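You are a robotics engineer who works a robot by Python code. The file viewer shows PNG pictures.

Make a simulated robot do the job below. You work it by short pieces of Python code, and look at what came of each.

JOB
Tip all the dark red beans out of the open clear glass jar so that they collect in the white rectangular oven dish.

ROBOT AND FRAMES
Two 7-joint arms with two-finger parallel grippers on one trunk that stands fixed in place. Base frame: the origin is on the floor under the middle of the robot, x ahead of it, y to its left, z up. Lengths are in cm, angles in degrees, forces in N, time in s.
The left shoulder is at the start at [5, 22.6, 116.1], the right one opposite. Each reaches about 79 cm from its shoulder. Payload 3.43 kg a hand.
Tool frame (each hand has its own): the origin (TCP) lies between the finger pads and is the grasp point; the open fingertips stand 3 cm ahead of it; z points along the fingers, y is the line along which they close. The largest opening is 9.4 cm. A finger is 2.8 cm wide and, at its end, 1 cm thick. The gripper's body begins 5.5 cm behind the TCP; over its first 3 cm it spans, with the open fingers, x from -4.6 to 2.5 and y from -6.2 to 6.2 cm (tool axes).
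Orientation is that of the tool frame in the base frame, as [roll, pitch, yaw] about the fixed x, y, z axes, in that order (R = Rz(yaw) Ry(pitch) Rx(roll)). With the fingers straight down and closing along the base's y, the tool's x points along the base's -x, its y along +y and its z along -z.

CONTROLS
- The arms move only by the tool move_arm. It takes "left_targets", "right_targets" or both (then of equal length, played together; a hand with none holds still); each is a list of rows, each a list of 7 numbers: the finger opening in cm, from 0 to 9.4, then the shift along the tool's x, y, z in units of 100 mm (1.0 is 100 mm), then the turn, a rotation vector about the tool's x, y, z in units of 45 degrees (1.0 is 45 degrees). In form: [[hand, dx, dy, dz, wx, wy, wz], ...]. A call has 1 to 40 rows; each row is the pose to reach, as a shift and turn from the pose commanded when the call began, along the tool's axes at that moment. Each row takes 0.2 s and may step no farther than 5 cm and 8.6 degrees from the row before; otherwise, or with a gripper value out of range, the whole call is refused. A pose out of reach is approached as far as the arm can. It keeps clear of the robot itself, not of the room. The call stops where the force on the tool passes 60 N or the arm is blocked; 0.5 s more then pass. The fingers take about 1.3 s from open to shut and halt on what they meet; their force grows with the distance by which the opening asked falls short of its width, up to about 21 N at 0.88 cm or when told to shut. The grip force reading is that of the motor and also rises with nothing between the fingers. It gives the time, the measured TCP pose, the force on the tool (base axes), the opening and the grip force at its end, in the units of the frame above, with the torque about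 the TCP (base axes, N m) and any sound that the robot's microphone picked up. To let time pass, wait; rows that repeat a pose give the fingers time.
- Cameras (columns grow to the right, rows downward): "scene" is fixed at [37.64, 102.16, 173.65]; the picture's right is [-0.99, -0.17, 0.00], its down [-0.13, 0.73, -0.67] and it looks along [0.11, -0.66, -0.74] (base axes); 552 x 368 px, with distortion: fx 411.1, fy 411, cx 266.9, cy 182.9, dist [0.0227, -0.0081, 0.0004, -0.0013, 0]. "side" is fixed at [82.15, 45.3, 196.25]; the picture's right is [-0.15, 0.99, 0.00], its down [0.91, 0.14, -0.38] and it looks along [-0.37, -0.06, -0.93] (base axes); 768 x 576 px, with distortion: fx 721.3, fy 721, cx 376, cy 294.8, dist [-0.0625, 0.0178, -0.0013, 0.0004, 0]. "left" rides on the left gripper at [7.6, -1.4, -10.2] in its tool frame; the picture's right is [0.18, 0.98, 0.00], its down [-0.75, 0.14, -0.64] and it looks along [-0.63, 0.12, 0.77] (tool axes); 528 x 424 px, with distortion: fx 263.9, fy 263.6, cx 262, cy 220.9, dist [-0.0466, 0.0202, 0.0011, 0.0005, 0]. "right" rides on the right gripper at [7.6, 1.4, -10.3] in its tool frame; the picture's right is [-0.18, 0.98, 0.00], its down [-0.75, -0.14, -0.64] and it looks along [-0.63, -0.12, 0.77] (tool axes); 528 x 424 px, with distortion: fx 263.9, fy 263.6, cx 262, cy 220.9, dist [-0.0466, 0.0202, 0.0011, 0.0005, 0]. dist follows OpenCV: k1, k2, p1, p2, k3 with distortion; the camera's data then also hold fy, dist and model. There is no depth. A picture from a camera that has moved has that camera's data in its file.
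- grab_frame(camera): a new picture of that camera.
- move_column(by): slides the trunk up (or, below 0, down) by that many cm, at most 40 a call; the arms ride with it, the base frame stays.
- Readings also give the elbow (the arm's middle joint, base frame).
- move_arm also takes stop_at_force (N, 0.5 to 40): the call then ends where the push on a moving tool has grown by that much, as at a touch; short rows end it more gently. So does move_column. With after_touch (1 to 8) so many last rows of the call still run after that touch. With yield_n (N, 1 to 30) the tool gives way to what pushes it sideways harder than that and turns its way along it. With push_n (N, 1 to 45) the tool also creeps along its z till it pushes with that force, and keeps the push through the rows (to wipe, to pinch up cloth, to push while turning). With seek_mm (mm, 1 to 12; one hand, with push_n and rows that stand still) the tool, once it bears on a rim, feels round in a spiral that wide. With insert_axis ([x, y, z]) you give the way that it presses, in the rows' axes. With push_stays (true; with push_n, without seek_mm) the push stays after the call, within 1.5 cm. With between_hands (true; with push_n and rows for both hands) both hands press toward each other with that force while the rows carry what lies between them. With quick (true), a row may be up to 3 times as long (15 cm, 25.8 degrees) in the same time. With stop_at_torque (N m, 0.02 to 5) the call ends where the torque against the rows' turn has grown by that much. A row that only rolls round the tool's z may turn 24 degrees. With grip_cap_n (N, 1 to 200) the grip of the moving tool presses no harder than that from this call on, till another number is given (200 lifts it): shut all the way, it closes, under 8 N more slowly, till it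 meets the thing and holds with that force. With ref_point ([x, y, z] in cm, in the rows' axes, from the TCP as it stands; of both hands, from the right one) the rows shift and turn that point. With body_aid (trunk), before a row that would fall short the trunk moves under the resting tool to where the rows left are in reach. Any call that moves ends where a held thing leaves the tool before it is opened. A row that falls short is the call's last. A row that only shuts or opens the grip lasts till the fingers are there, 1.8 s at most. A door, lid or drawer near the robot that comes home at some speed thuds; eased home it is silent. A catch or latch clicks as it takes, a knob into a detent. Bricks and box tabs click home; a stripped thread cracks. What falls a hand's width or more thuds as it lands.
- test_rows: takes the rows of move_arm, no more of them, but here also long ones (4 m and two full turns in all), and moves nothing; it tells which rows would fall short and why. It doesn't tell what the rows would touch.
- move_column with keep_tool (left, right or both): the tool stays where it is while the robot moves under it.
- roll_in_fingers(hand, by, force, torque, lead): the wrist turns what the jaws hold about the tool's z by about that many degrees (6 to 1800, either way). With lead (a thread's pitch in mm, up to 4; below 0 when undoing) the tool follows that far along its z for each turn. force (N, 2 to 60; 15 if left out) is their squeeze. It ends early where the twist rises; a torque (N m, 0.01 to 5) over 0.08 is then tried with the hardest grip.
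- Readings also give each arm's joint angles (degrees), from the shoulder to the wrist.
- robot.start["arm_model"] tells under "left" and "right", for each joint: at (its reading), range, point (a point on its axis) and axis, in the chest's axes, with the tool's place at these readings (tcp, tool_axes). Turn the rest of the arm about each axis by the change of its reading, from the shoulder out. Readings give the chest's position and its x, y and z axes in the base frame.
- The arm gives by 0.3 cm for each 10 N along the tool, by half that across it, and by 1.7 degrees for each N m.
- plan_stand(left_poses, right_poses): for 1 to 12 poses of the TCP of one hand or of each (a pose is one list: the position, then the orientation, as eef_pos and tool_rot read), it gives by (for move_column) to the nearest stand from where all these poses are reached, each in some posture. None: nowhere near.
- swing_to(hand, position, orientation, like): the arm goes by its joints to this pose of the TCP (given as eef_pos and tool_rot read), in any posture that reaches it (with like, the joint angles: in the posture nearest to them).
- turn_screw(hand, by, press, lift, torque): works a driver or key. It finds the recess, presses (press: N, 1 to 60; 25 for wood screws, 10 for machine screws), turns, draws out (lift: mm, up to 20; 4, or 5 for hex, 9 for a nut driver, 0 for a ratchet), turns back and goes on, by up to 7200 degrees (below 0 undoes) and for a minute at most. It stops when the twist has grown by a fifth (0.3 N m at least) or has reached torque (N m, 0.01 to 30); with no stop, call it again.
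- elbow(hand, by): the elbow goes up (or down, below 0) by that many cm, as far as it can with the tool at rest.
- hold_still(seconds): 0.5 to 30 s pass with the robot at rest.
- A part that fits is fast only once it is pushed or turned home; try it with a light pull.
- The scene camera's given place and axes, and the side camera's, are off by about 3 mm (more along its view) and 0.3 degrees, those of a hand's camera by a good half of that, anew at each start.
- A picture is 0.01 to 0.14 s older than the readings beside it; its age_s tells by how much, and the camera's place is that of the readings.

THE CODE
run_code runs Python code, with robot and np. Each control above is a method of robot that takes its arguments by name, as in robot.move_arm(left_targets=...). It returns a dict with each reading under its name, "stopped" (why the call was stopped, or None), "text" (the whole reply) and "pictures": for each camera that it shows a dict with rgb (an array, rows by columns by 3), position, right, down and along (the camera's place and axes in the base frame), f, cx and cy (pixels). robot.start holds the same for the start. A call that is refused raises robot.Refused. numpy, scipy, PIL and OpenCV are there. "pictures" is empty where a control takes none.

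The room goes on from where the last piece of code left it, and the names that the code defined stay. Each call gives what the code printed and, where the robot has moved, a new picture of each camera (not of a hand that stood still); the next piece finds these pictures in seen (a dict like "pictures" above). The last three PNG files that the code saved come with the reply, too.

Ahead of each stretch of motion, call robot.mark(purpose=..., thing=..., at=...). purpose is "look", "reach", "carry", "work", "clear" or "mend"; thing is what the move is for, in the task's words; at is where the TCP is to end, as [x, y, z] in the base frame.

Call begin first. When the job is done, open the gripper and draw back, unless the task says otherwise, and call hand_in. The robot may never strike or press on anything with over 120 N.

Request:
begin()

```text
The code runs in /workdir/runs/start0.
t: 0.0
left_eef_pos: [31.83, 36.14, 127.69]
left_tool_rot: [-180.0, 0.0, 180.0]
left_force: [-0.5, -0.5, 0.4]
left_moment: [0.02, 0.01, -0.05]
left_gripper_width: 9.4
left_grip_force: 0.0
left_joint angles: [3.3, 130.1, 25.2, 96.5, 135.7, -107.6, 22.2]
left_elbow: [5.8, 45.3, 136.35]
right_eef_pos: [34.29, 4.13, 126.69]
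right_tool_rot: [-180.0, 0.0, 180.0]
right_force: [-0.9, 0.5, -0.2]
right_moment: [-0.01, 0.01, 0.0]
right_gripper_width: 9.39
right_grip_force: 0.0
right_joint angles: [120.9, 2.2, -70.1, 76.2, 118.0, -115.2, 85.9]
right_elbow: [30.53, -22.12, 132.36]
trunk travel left (down, up): [-18.9, 7.8]
chest position: [-0.08, -0.02, 116.12]
chest axes: [[1.0, 0.0, 0.0], [0.0, 1.0, 0.0], [0.0, 0.0, 1.0]]
at 0 s; pictures: scene, right, left, side
```

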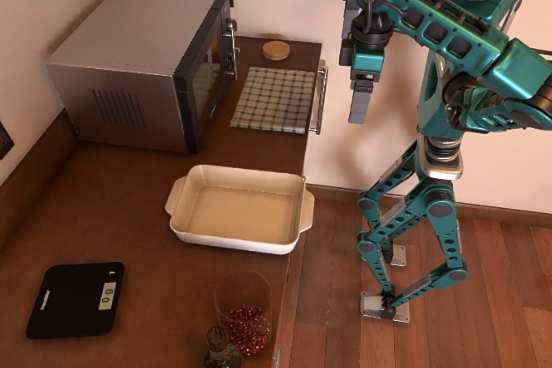

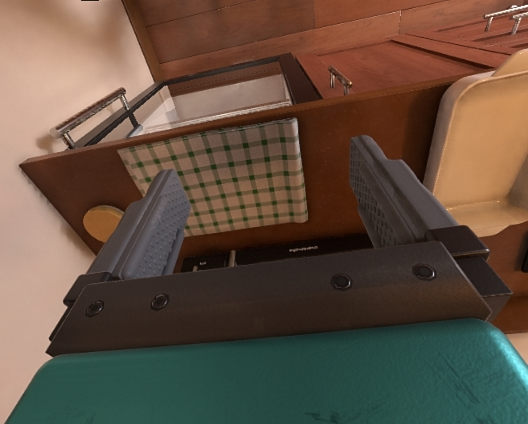

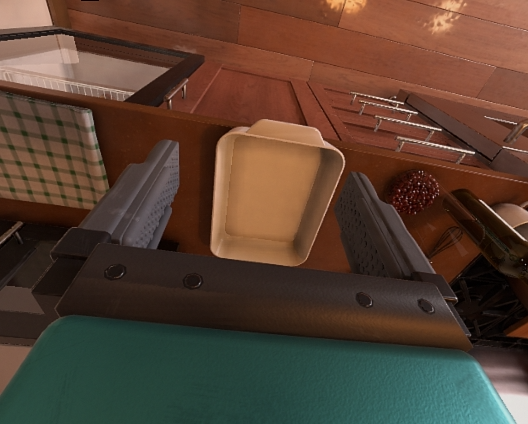

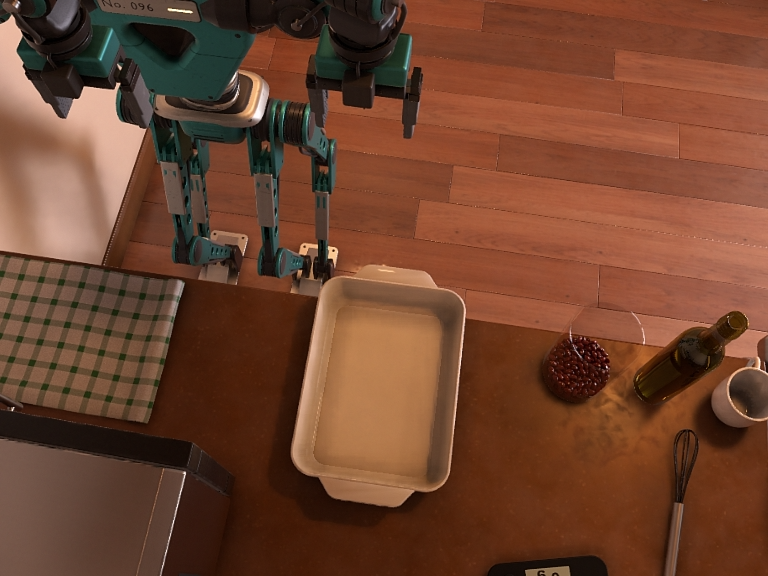

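```python
import cv2, json
from PIL import Image
S=robot.start
print(S.keys())
for k,v in S.items():
    if k not in('pictures','text'): print(k,v)
P=S['pictures']
for c,p in P.items():
    print(c,{k:v for k,v in p.items() if k!='rgb'})
def crop(p,box,s,name):
    im=Image.fromarray(p['rgb']).crop(box); im=im.resize((im.width*s,im.height*s),Image.BICUBIC); im.save(name)
crop(P['side'],(520,270,768,450),5,'a.png')
crop(P['scene'],(180,250,310,368),8,'b.png')
crop(P['left'],(350,130,528,290),6,'c.png')
```

```text
dict_keys(['stopped', 'text', 't', 'left_eef_pos', 'left_tool_rot', 'left_force', 'left_moment', 'left_gripper_width', 'left_grip_force', 'left_joint angles', 'left_elbow', 'right_eef_pos', 'right_tool_rot', 'right_force', 'right_moment', 'right_gripper_width', 'right_grip_force', 'right_joint angles', 'right_elbow', 'trunk travel left (down, up)', 'chest position', 'chest axes', 'pictures', 'arm_model'])
stopped None
t 0.0
left_eef_pos [31.83, 36.14, 127.69]
left_tool_rot [-180.0, 0.0, 180.0]
left_force [-0.5, -0.5, 0.4]
left_moment [0.02, 0.01, -0.05]
left_gripper_width 9.4
left_grip_force 0.0
left_joint angles [3.3, 130.1, 25.2, 96.5, 135.7, -107.6, 22.2]
left_elbow [5.8, 45.3, 136.35]
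right_eef_pos [34.29, 4.13, 126.69]
right_tool_rot [-180.0, 0.0, 180.0]
right_force [-0.9, 0.5, -0.2]
right_moment [-0.01, 0.01, 0.0]
right_gripper_width 9.39
right_grip_force 0.0
right_joint angles [120.9, 2.2, -70.1, 76.2, 118.0, -115.2, 85.9]
right_elbow [30.53, -22.12, 132.36]
trunk travel left (down, up) [-18.9, 7.8]
chest position [-0.08, -0.02, 116.12]
chest axes [[1.0, 0.0, 0.0], [0.0, 1.0, 0.0], [0.0, 0.0, 1.0]]
arm_model {'left': {'at': [3.34, 130.13, 25.21, 96.52, 135.7, -107.59, 22.18], 'range': [[-66.0, 170.0], [-23.0, 147.0], [-147.0, 147.0], [2.0, 144.0], [-164.0, 164.0], [-115.0, 115.0], [-172.0, 172.0]], 'point': [[5.0, 16.12, 0.0], [5.0, 22.56, 0.0], [4.66, 29.53, 5.86], [5.63, 45.24, 20.3], [14.06, 43.31, 24.51], [31.71, 36.12, 30.56], [31.71, 36.12, 25.06]], 'axis': [[0.0, -1.0, 0.0], [0.9983, 0.0, 0.0582], [0.0375, -0.7646, -0.6435], [0.4656, 0.5831, -0.6657], [-0.8828, 0.3597, -0.3023], [-0.3773, -0.9261, -0.0001], [-0.0001, 0.0, 1.0]], 'slides': [False, False, False, False, False, False, False], 'tcp': [31.71, 36.12, 11.56], 'tool_axes': [[-1.0, -0.0002, -0.0001], [-0.0002, 1.0, 0.0], [0.0001, 0.0, -1.0]]}, 'right': {'at': [120.95, 2.24, -70.07, 76.17, 117.99, -115.17, 85.88], 'range': [[-66.0, 170.0], [-23.0, 147.0], [-147.0, 147.0], [2.0, 144.0], [-164.0, 164.0], [-115.0, 115.0], [-172.0, 172.0]], 'point': [[5.0, -16.12, 0.0], [5.0, -22.56, 0.0], [12.81, -22.92, 4.68], [30.75, -21.87, 16.23], [33.1, -13.9, 21.08], [34.4, 4.14, 29.58], [34.4, 4.14, 24.08]], 'axis': [[0.0, -1.0, 0.0], [0.5142, 0.0, -0.8577], [0.857, -0.0391, 0.5138], [-0.4949, -0.3407, 0.7994], [0.0653, 0.9028, 0.4251], [0.9974, -0.072, -0.0003], [-0.0003, -0.0001, -1.0]], 'slides': [False, False, False, False, False, False, False], 'tcp': [34.39, 4.14, 10.58], 'tool_axes': [[-1.0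, 0.0001, 0.0003], [0.0001, 1.0, -0.0001], [-0.0003, -0.0001, -1.0]]}}
scene {'position': array([ 37.64, 102.16, 173.65]), 'right': array([-0.9854, -0.17  ,  0.    ]), 'down': array([-0.1263,  0.7322, -0.6693]), 'along': array([ 0.1138, -0.6595, -0.743 ]), 'f': 411.1, 'cx': 266.9, 'cy': 182.9, 'fy': 411.0, 'dist': array([ 0.0227, -0.0081,  0.0004, -0.0013,  0.    ]), 'model': 'radial', 'age_s': 0.082}
right {'position': array([ 26.73,   5.62, 136.87]), 'right': array([ 0.1834,  0.9831, -0.0011]), 'down': array([ 0.7541, -0.14  ,  0.6417]), 'along': array([ 0.6307, -0.1186, -0.767 ]), 'f': 263.9, 'cx': 262.0, 'cy': 220.9, 'fy': 263.6, 'dist': array([-0.0466,  0.0202,  0.0011,  0.0005,  0.    ]), 'model': 'radial', 'age_s': 0.038}
left {'position': array([ 24.3 ,  34.71, 137.9 ]), 'right': array([-1.828e-01,  9.832e-01,  5.000e-04]), 'down': array([0.7537, 0.1399, 0.6422]), 'along': array([ 0.6313,  0.1177, -0.7665]), 'f': 263.9, 'cx': 262.0, 'cy': 220.9, 'fy': 263.6, 'dist': array([-0.0466,  0.0202,  0.0011,  0.0005,  0.    ]), 'model': 'radial', 'age_s': 0.017}
side {'position': array([ 82.15,  45.3 , 196.25]), 'right': array([-0.1545,  0.988 ,  0.    ]), 'down': array([ 0.9143,  0.143 , -0.379 ]), 'along': array([-0.3745, -0.0586, -0.9254]), 'f': 721.3, 'cx': 376.0, 'cy': 294.8, 'fy': 721.0, 'dist': array([-0.0625,  0.0178, -0.0013,  0.0004,  0.    ]), 'model': 'radial', 'age_s': 0.06}
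at 0 s; pictures: a.png, b.png, c.png
```

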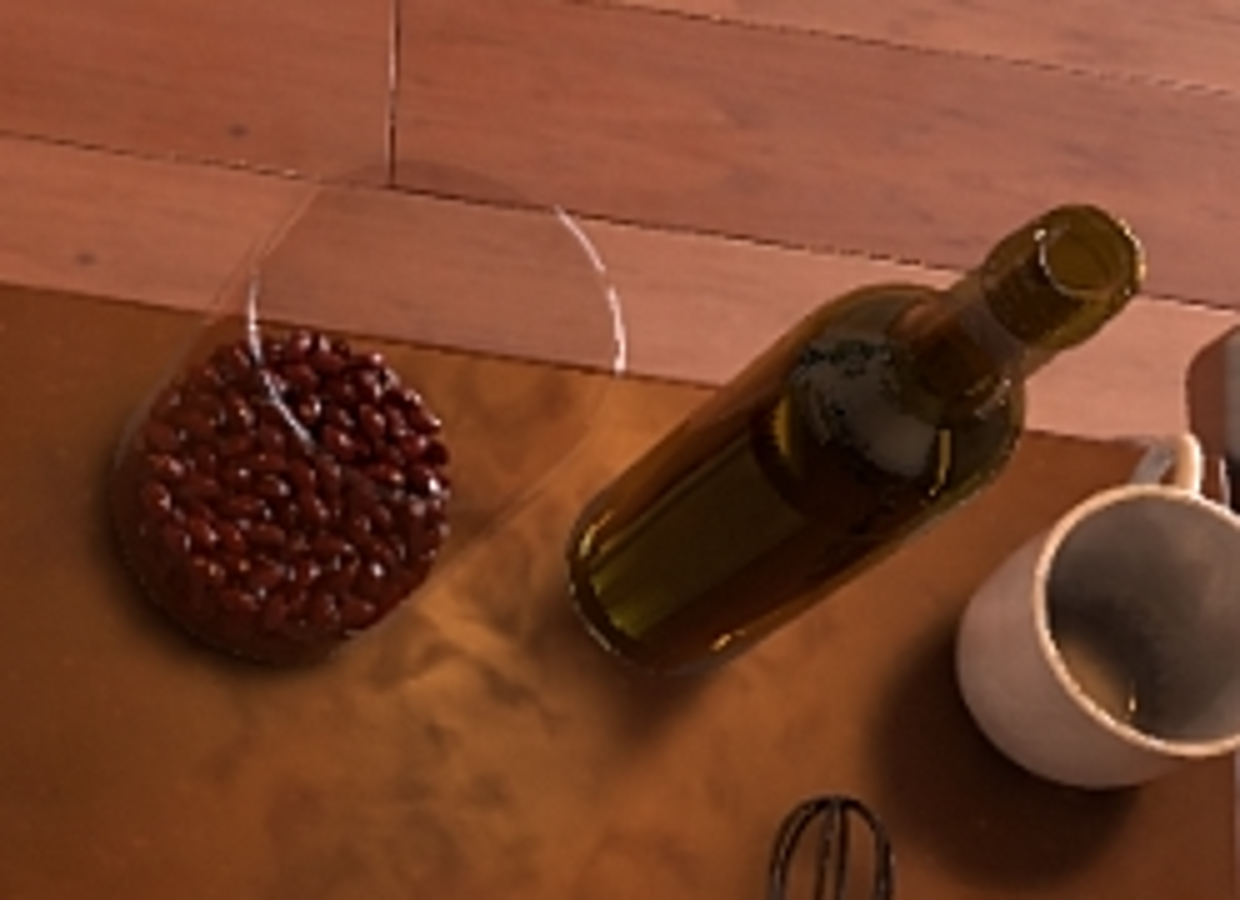

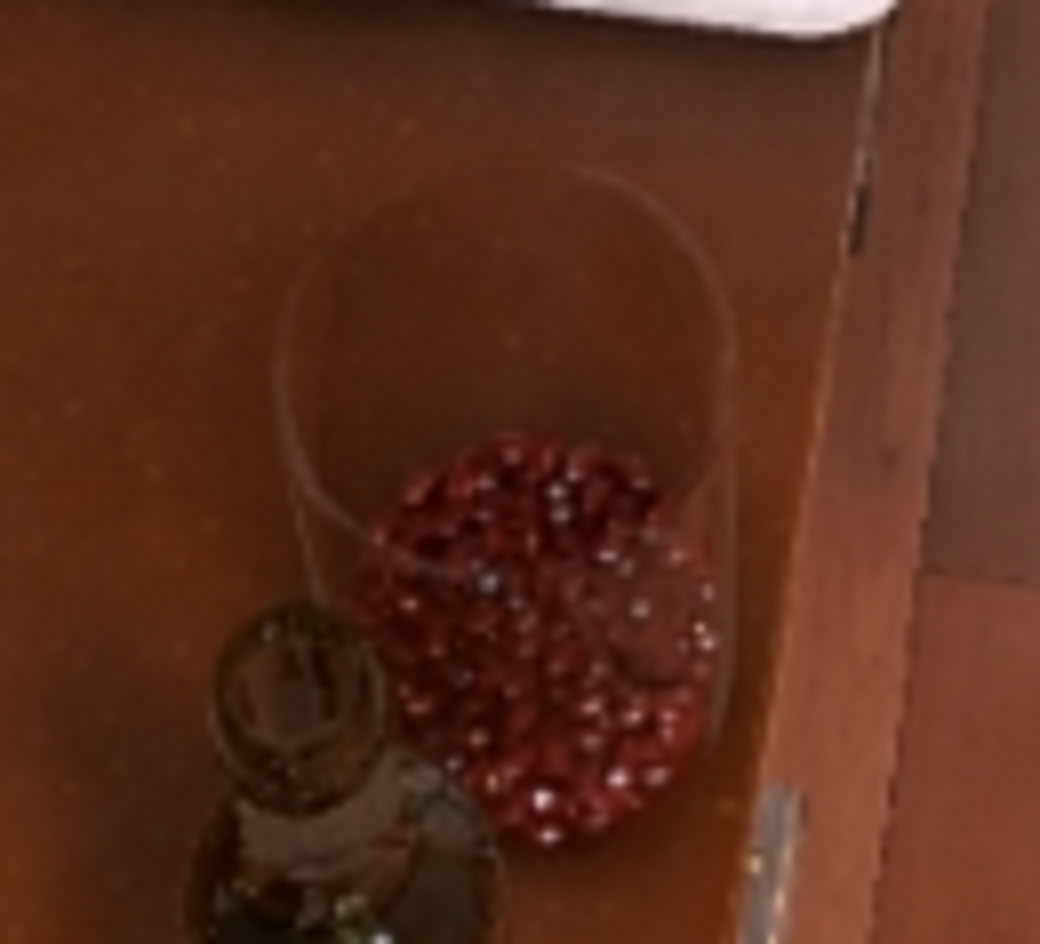

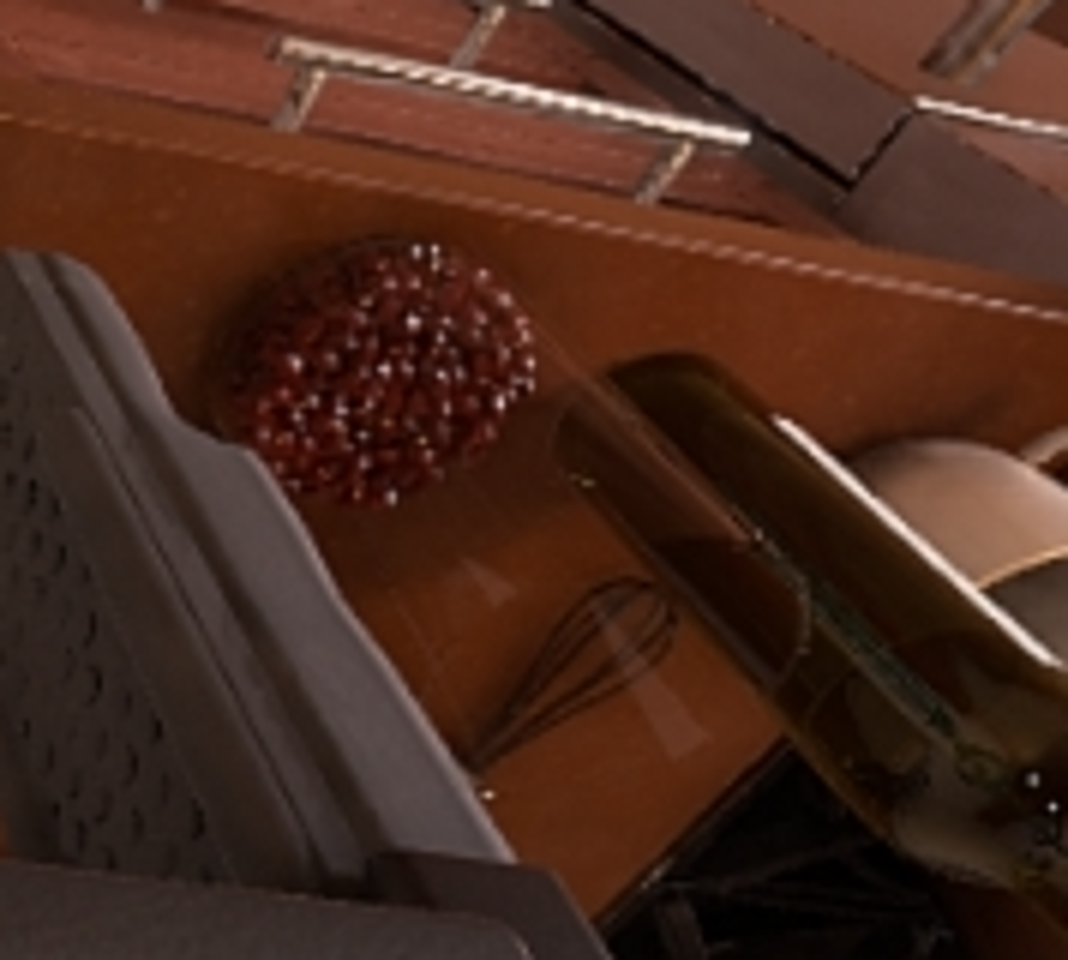

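```python
from scipy.spatial.transform import Rotation as Rot
from scipy.optimize import least_squares
def Kof(p): return np.array([[p['f'],0,p['cx']],[0,p['fy'],p['cy']],[0,0,1.]])
def Rof(p): return np.array([p['right'],p['down'],p['along']])
def ray(p,uv):
    n=cv2.undistortPoints(np.array([[uv]],float),Kof(p),np.array(p['dist'],float))[0,0]
    d=Rof(p).T@np.array([n[0],n[1],1.]); return np.array(p['position']),d/np.linalg.norm(d)
def proj(p,X):
    X=np.atleast_2d(np.array(X,float)); Xc=(X-p['position'])@Rof(p).T
    return cv2.projectPoints(Xc,np.zeros(3),np.zeros(3),Kof(p),np.array(p['dist'],float))[0][:,0]
def onz(p,uv,z):
    o,d=ray(p,uv); return o+d*(z-o[2])/d[2]
def tri(*obs):
    A=np.zeros((3,3));b=np.zeros(3);rs=[]
    for p,uv in obs:
        o,d=ray(p,uv);M=np.eye(3)-np.outer(d,d);A+=M;b+=M@o;rs.append((M,o))
    X=np.linalg.solve(A,b);return X.round(2),[round(np.linalg.norm(M@(X-o)),2) for M,o in rs]
sd,sc,lf=P['side'],P['scene'],P['left']
A=lambda x,y:(520+(x+.5)/5-.5,270+(y+.5)/5-.5)
B=lambda x,y:(180+(x+.5)/8-.5,250+(y+.5)/8-.5)
C=lambda x,y:(350+(x+.5)/6-.5,130+(y+.5)/6-.5)
print('bottle top',tri((sd,A(1088,250)),(sc,B(297,672))))
print('rim c',tri((sd,A(436,330)),(sc,B(507,368))))
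print('beans top',tri((sd,A(297,477)),(sc,B(540,620)),(lf,C(398,380))))
rs=[A(557,207),A(600,265),A(620,350),A(252,310),A(262,370),A(310,440),A(262,255),A(325,185),A(430,162),A(400,495)]
rc=[B(600,175),B(690,235),B(733,350),B(282,370),B(305,480),B(380,545),B(470,575),B(300,280),B(500,160)]
def circ(c,r,n=720):
    t=np.linspace(0,2*np.pi,n); return np.c_[c[0]+r*np.cos(t),c[1]+r*np.sin(t),np.full(n,c[2])]
def res(q):
    out=[]
    for p,pts in((sd,rs),(sc,rc),(lf,[C(760,540),C(805,605),C(795,660)])):
        for u in pts:
            X=onz(p,u,q[2]); out.append(np.hypot(*(X[:2]-q[:2]))-q[3])
    return out
r=least_squares(res,[45,68,105,4.5]); print(r.x,np.round(r.fun,2))
crop(sd,(270,250,490,520),4,'a.png')
crop(sc,(150,150,330,270),6,'b.png')
crop(lf,(190,100,370,280),6,'c.png')
```

```text
bottle top (array([ 47.86,  81.86, 119.73]), [np.float64(0.01), np.float64(0.01)])
rim c (array([ 47.38,  70.26, 107.85]), [np.float64(0.05), np.float64(0.05)])
beans top (array([47.25, 70.17, 94.46]), [np.float64(0.15), np.float64(0.14), np.float64(0.07)])
[ 47.43488936  70.15462011 108.11445421   4.79131444] [ 0.16  0.12  0.07 -0.05 -0.02 -0.08 -0.05 -0.15 -0.17 -0.03  0.07  0.19
  0.17 -0.06  0.08 -0.01  0.03  0.09  0.03 -0.   -0.28 -0.11]
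at 0 s; pictures: a.png, b.png, c.png
```

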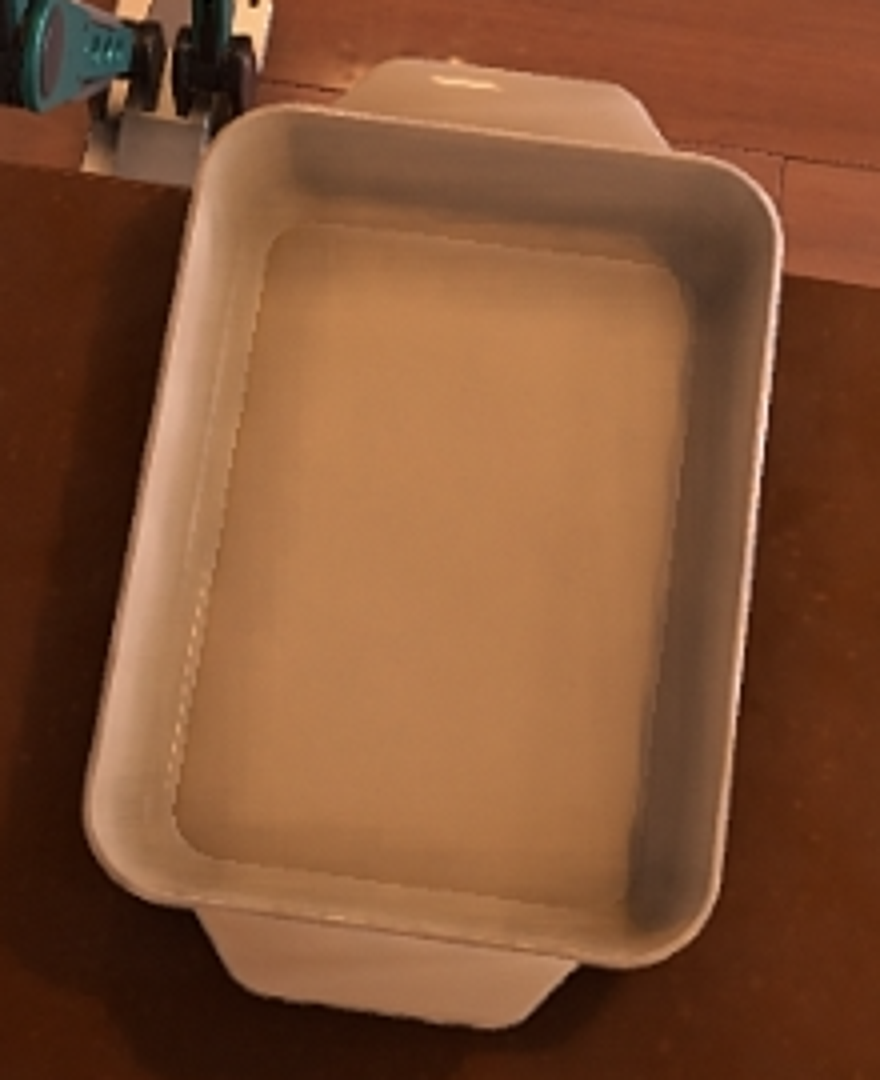

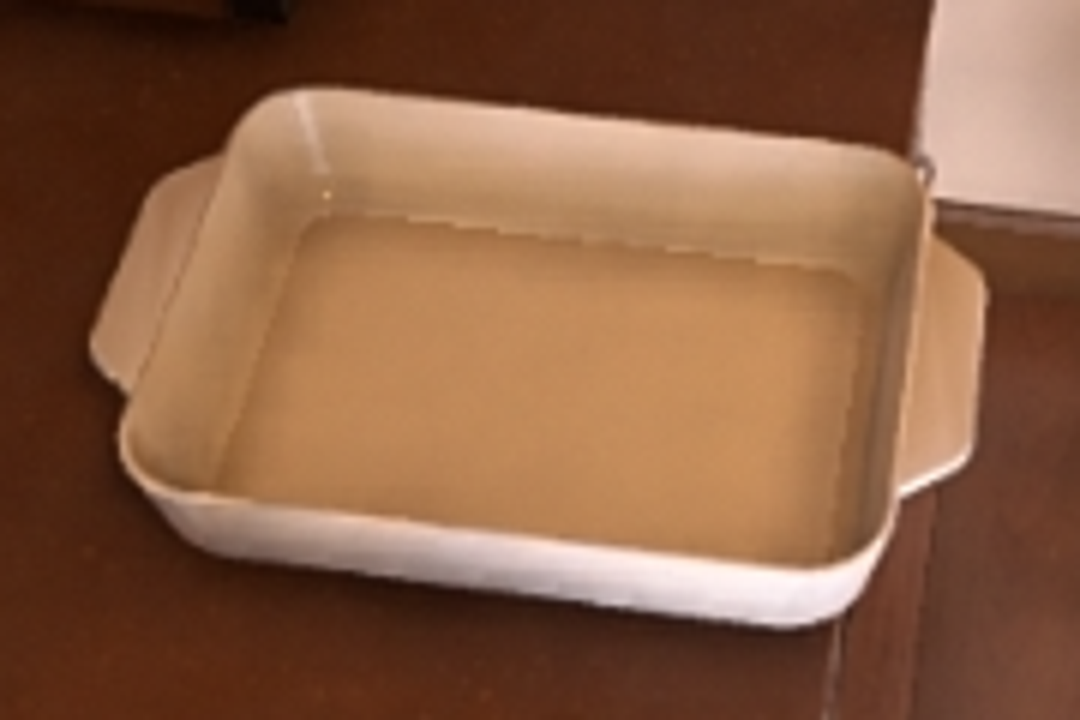

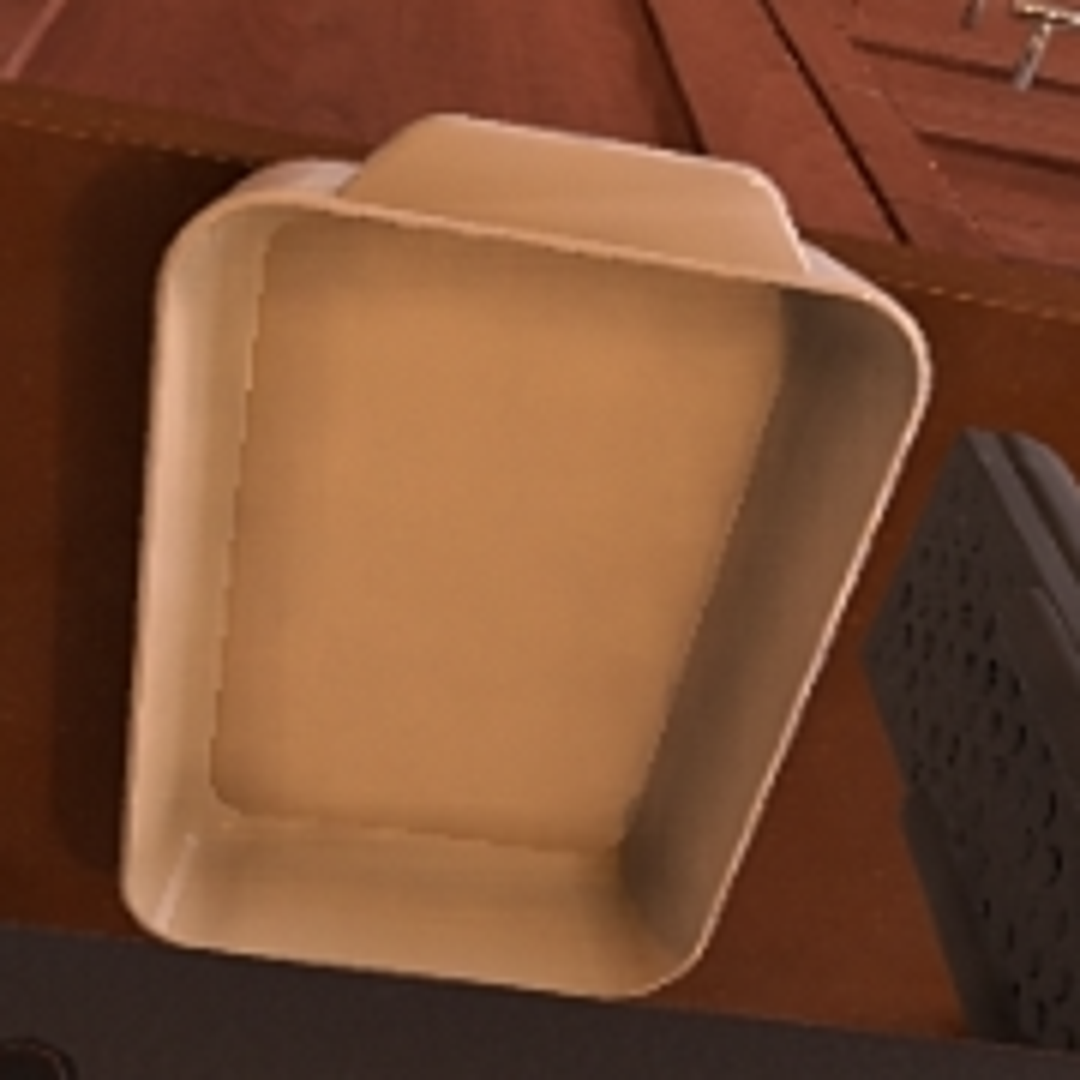

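```python
def avg(cam,n=8):
    ims=[]
    for i in range(n):
        r=robot.grab_frame(camera=cam); p=r['pictures'][cam]; ims.append(p['rgb'].astype(float))
    q=dict(p); q['rgbf']=np.mean(ims,0); q['rgb']=q['rgbf'].round().astype(np.uint8); print(cam,np.std(ims,0).mean(),r.get('t')); return q
sdA,scA,lfA=avg('side'),avg('scene'),avg('left')
def view(p,box,s,name,curves=(),gain=1.,gam=1.):
    im=p.get('rgbf',p['rgb']).astype(np.float32)[box[1]:box[3],box[0]:box[2]]
    im=cv2.resize(im,None,fx=s,fy=s,interpolation=cv2.INTER_CUBIC)
    im=(255*np.clip(im*gain/255,0,1)**gam).astype(np.uint8).copy()
    for cu in curves:
        for u in proj(p,cu):
            x=(u[0]-box[0]+.5)*s-.5;y=(u[1]-box[1]+.5)*s-.5
            if abs(x)<1e4 and abs(y)<1e4: cv2.circle(im,(int(round(x)),int(round(y))),1,(0,255,255),-1)
    Image.fromarray(im).save(name)
view(sdA,(530,290,660,415),9,'a.png',gain=1.5,gam=.8)
view(scA,(200,260,285,368),10,'b.png',gain=2,gam=.9)
view(lfA,(375,155,500,285),9,'c.png',gain=2,gam=.8)
A2=lambda x,y:(270+(x+.5)/4-.5,250+(y+.5)/4-.5)
B2=lambda x,y:(150+(x+.5)/6-.5,150+(y+.5)/6-.5)
C2=lambda x,y:(190+(x+.5)/6-.5,100+(y+.5)/6-.5)
print('floor corner',tri((sd,A2(187,848)),(sc,B2(312,218)),(lf,C2(220,803))))
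print('floor corner',tri((sd,A2(280,233)),(sc,B2(858,277))))
print('handle root',tri((sd,A2(672,150)),(sc,B2(900,497)),(lf,C2(808,275))))
print('handle root',tri((sd,A2(340,106)),(sc,B2(932,232)),(lf,C2(337,195))))
print('handle root far',tri((sd,A2(193,907)),(sc,B2(226,153))))
print('cloth corner',tri((sd,(148,422)),(sc,(230,126)),(P['right'],(307,222))))
print('cloth corner',tri((sd,(184,281)),(sc,(305,133)),(P['right'],(297,118))))
```

```text
side 0.6893196823621718 None
scene 0.7098579302274163 None
left 3.913102605457043 None
floor corner (array([66.86, 34.22, 92.6 ]), [np.float64(0.1), np.float64(0.05), np.float64(0.07)])
floor corner (array([42.93, 33.4 , 92.31]), [np.float64(0.2), np.float64(0.2)])
handle root (array([39.7 , 47.94, 97.61]), [np.float64(0.1), np.float64(0.26), np.float64(0.29)])
handle root (array([39.88, 35.27, 98.08]), [np.float64(0.22), np.float64(0.13), np.float64(0.2)])
handle root far (array([69.57, 35.42, 97.59]), [np.float64(0.03), np.float64(0.03)])
cloth corner (array([65.24,  8.67, 92.26]), [np.float64(0.18), np.float64(0.15), np.float64(0.32)])
cloth corner (array([42.37,  8.51, 92.46]), [np.float64(0.14), np.float64(0.11), np.float64(0.08)])
at 0 s; pictures: a.png, b.png, c.png
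```

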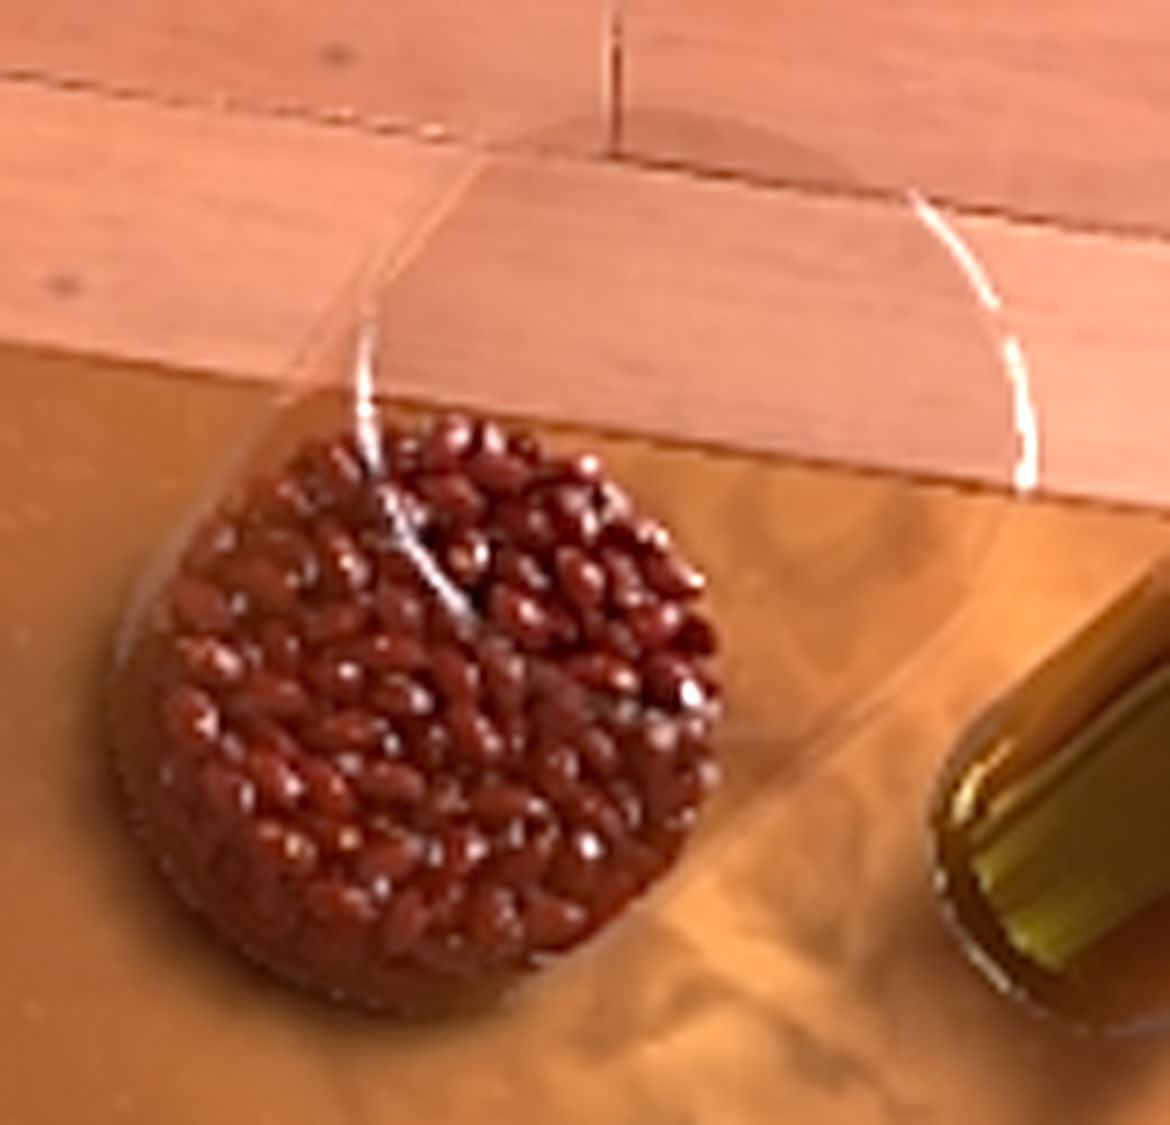

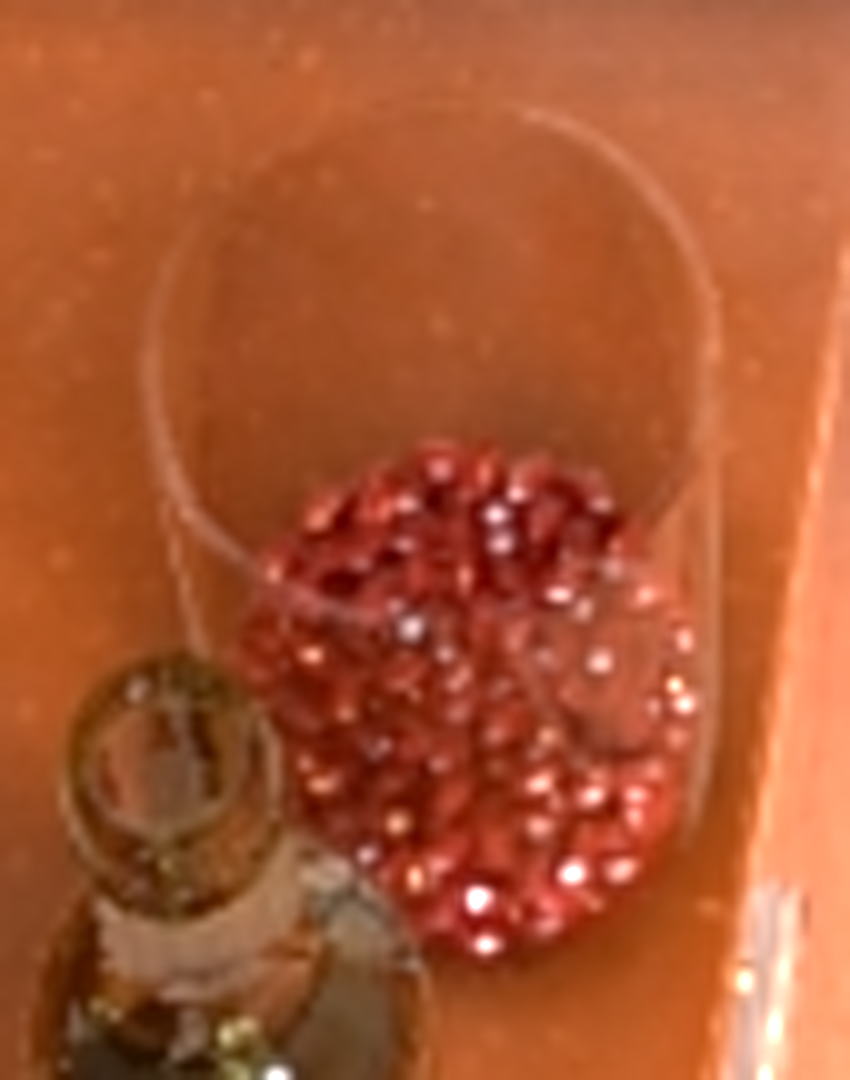

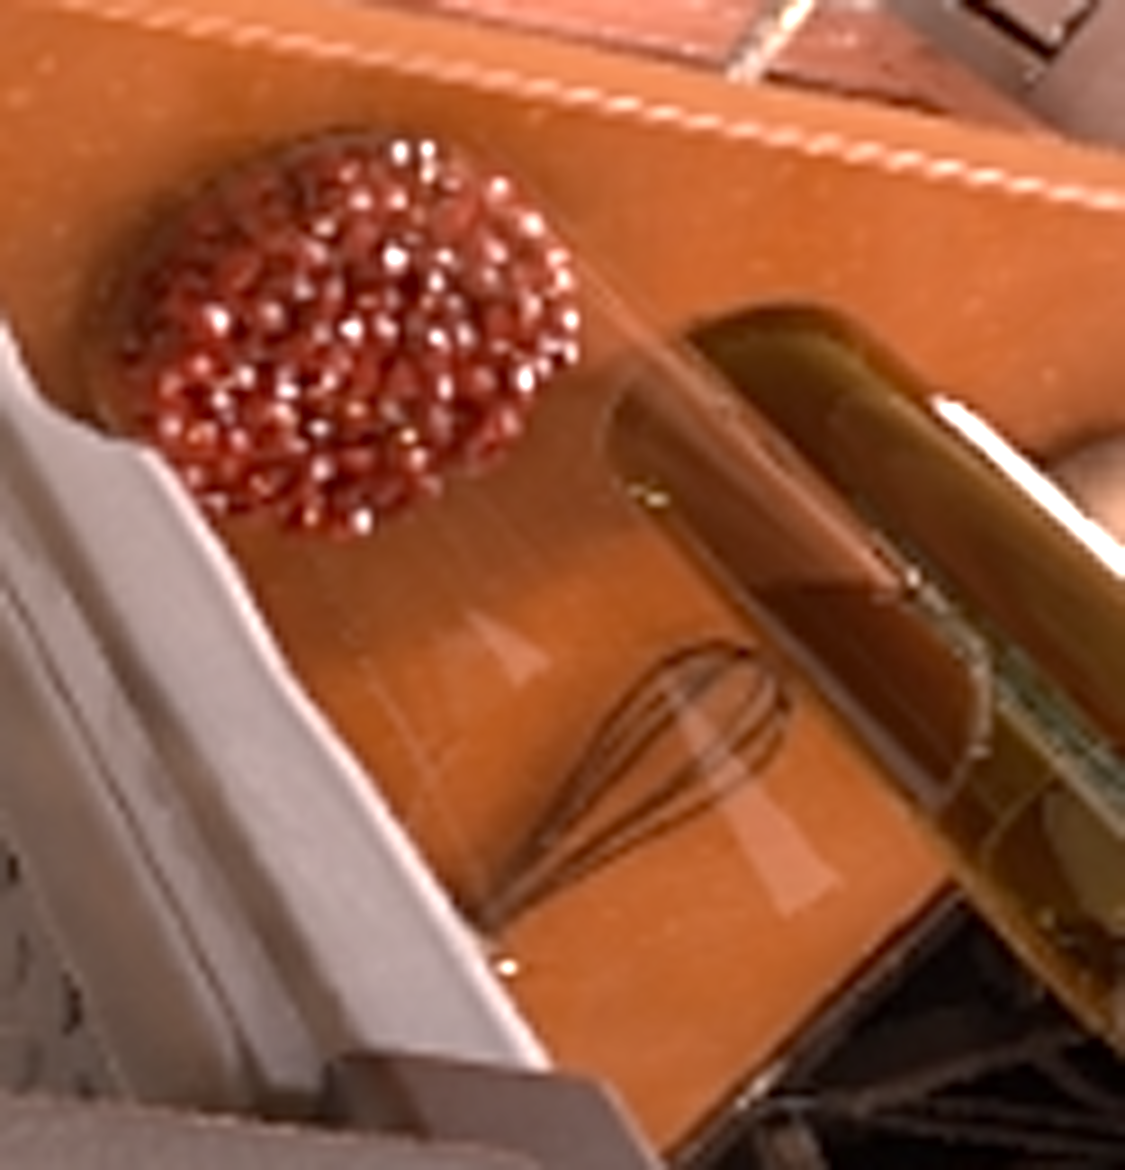

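```python
A3=lambda x,y:(530+(x+.5)/9-.5,290+(y+.5)/9-.5)
B3=lambda x,y:(200+(x+.5)/10-.5,260+(y+.5)/10-.5)
C3=lambda x,y:(375+(x+.5)/9-.5,155+(y+.5)/9-.5)
rs=[A3(920,205),A3(990,297),A3(1018,380),A3(1026,470),A3(366,330),A3(368,430),A3(398,525),A3(460,607),A3(620,712),A3(740,737)]
rc=[B3(530,115),B3(620,160),B3(685,235),B3(712,330),B3(705,440),B3(150,380),B3(180,500),B3(240,570),B3(320,607),B3(170,270),B3(430,103)]
def res(q):
    out=[]
    for p,pts in((sd,rs),(sc,rc),(lf,[C3(912,578),C3(975,655),C3(980,745),C3(945,805)])):
        for u in pts:
            X=onz(p,u,q[2]); out.append(np.hypot(*(X[:2]-q[:2]))-q[3])
    return out
r=least_squares(res,[45,68,105,4.5]); print(r.x,np.round(r.fun,2))
cx,cy=r.x[:2]
# silhouette distances to axis
def sil(p,u,c):
    o,d=ray(p,u); t=-((o[:2]-c)@d[:2])/(d[:2]@d[:2]); X=o+t*d; return round(np.hypot(*(X[:2]-c)),2),round(X[2],1)
c=r.x[:2]
print([sil(sd,A3(*u),c) for u in[(150,575),(250,435),(340,305),(640,905),(760,800),(880,690)]])
print([sil(sc,B3(*u),c) for u in[(720,500),(720,620),(716,740),(165,530),(192,640)]])
print([sil(lf,C3(*u),c) for u in[(600,270),(730,400),(860,525)]])
cur=[circ([cx,cy,r.x[2]],r.x[3],60),circ([cx,cy,91.7],4.95,60)]
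view(sdA,(530,290,660,415),9,'a.png',cur,gain=1.5,gam=.8)
view(scA,(200,260,285,368),10,'b.png',cur,gain=2,gam=.9)
view(lfA,(375,155,500,285),9,'c.png',cur,gain=2,gam=.8)
for z in(91,91.5,92):
    print(z,'edge',onz(sd,A3(100,358),z).round(1),onz(sd,A3(1000,492),z).round(1),onz(sc,B3(800,560),z).round(1),onz(lf,C3(700,120),z).round(1))
print('dish rim',[onz(sd,A2(*u),98).round(1) for u in [(190,200),(88,790),(783,260),(720,880),(330,106),(670,150),(200,908),(580,960)]])
print('bottle base',onz(sd,A(660,575),91.7),'mug',onz(sd,A(1165,620),101),'whisk',onz(sd,(686,430),93))
```

```text
[ 47.40447439  70.18477887 108.04500918   4.83773263] [ 0.05  0.06  0.01  0.02 -0.05 -0.07 -0.03 -0.08 -0.02  0.1   0.02  0.06
  0.08  0.04  0.16 -0.04  0.04  0.07 -0.03  0.02 -0.   -0.01 -0.35 -0.11
  0.05]
[(np.float64(4.85), np.float64(90.8)), (np.float64(4.86), np.float64(98.1)), (np.float64(4.9), np.float64(104.1)), (np.float64(4.7), np.float64(93.8)), (np.float64(4.72), np.float64(100.2)), (np.float64(4.69), np.float64(106.0))]
[(np.float64(5.04), np.float64(102.5)), (np.float64(5.09), np.float64(97.4)), (np.float64(5.06), np.float64(91.6)), (np.float64(5.0), np.float64(104.0)), (np.float64(4.92), np.float64(99.3))]
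[(np.float64(4.37), np.float64(96.6)), (np.float64(4.42), np.float64(101.3)), (np.float64(4.51), np.float64(105.3))]
91 edge [41.3 64.8 91. ] [41.4 80.3 91. ] [41.3 65.2 91. ] [42.1 77.1 91. ]
91.5 edge [41.5 64.7 91.5] [41.6 80.2 91.5] [41.3 65.4 91.5] [41.9 76.7 91.5]
92 edge [41.7 64.6 92. ] [41.8 80.  92. ] [41.3 65.6 92. ] [41.8 76.2 92. ]
dish rim [array([44.5, 30.7, 98. ]), array([66.3, 31.2, 98. ]), array([43.5, 52.4, 98. ]), array([66. , 52.8, 98. ]), array([40. , 35.1, 98. ]), array([39.8, 47.8, 98. ]), array([69.6, 35.7, 98. ]), array([69.3, 48.5, 98. ])]
bottle base [47.8887705  81.89244708 91.7       ] mug [ 50.14847678  92.62678538 101.        ] whisk [54.43721786 86.58790169 93.        ]
at 0 s; pictures: a.png, b.png, c.png
```

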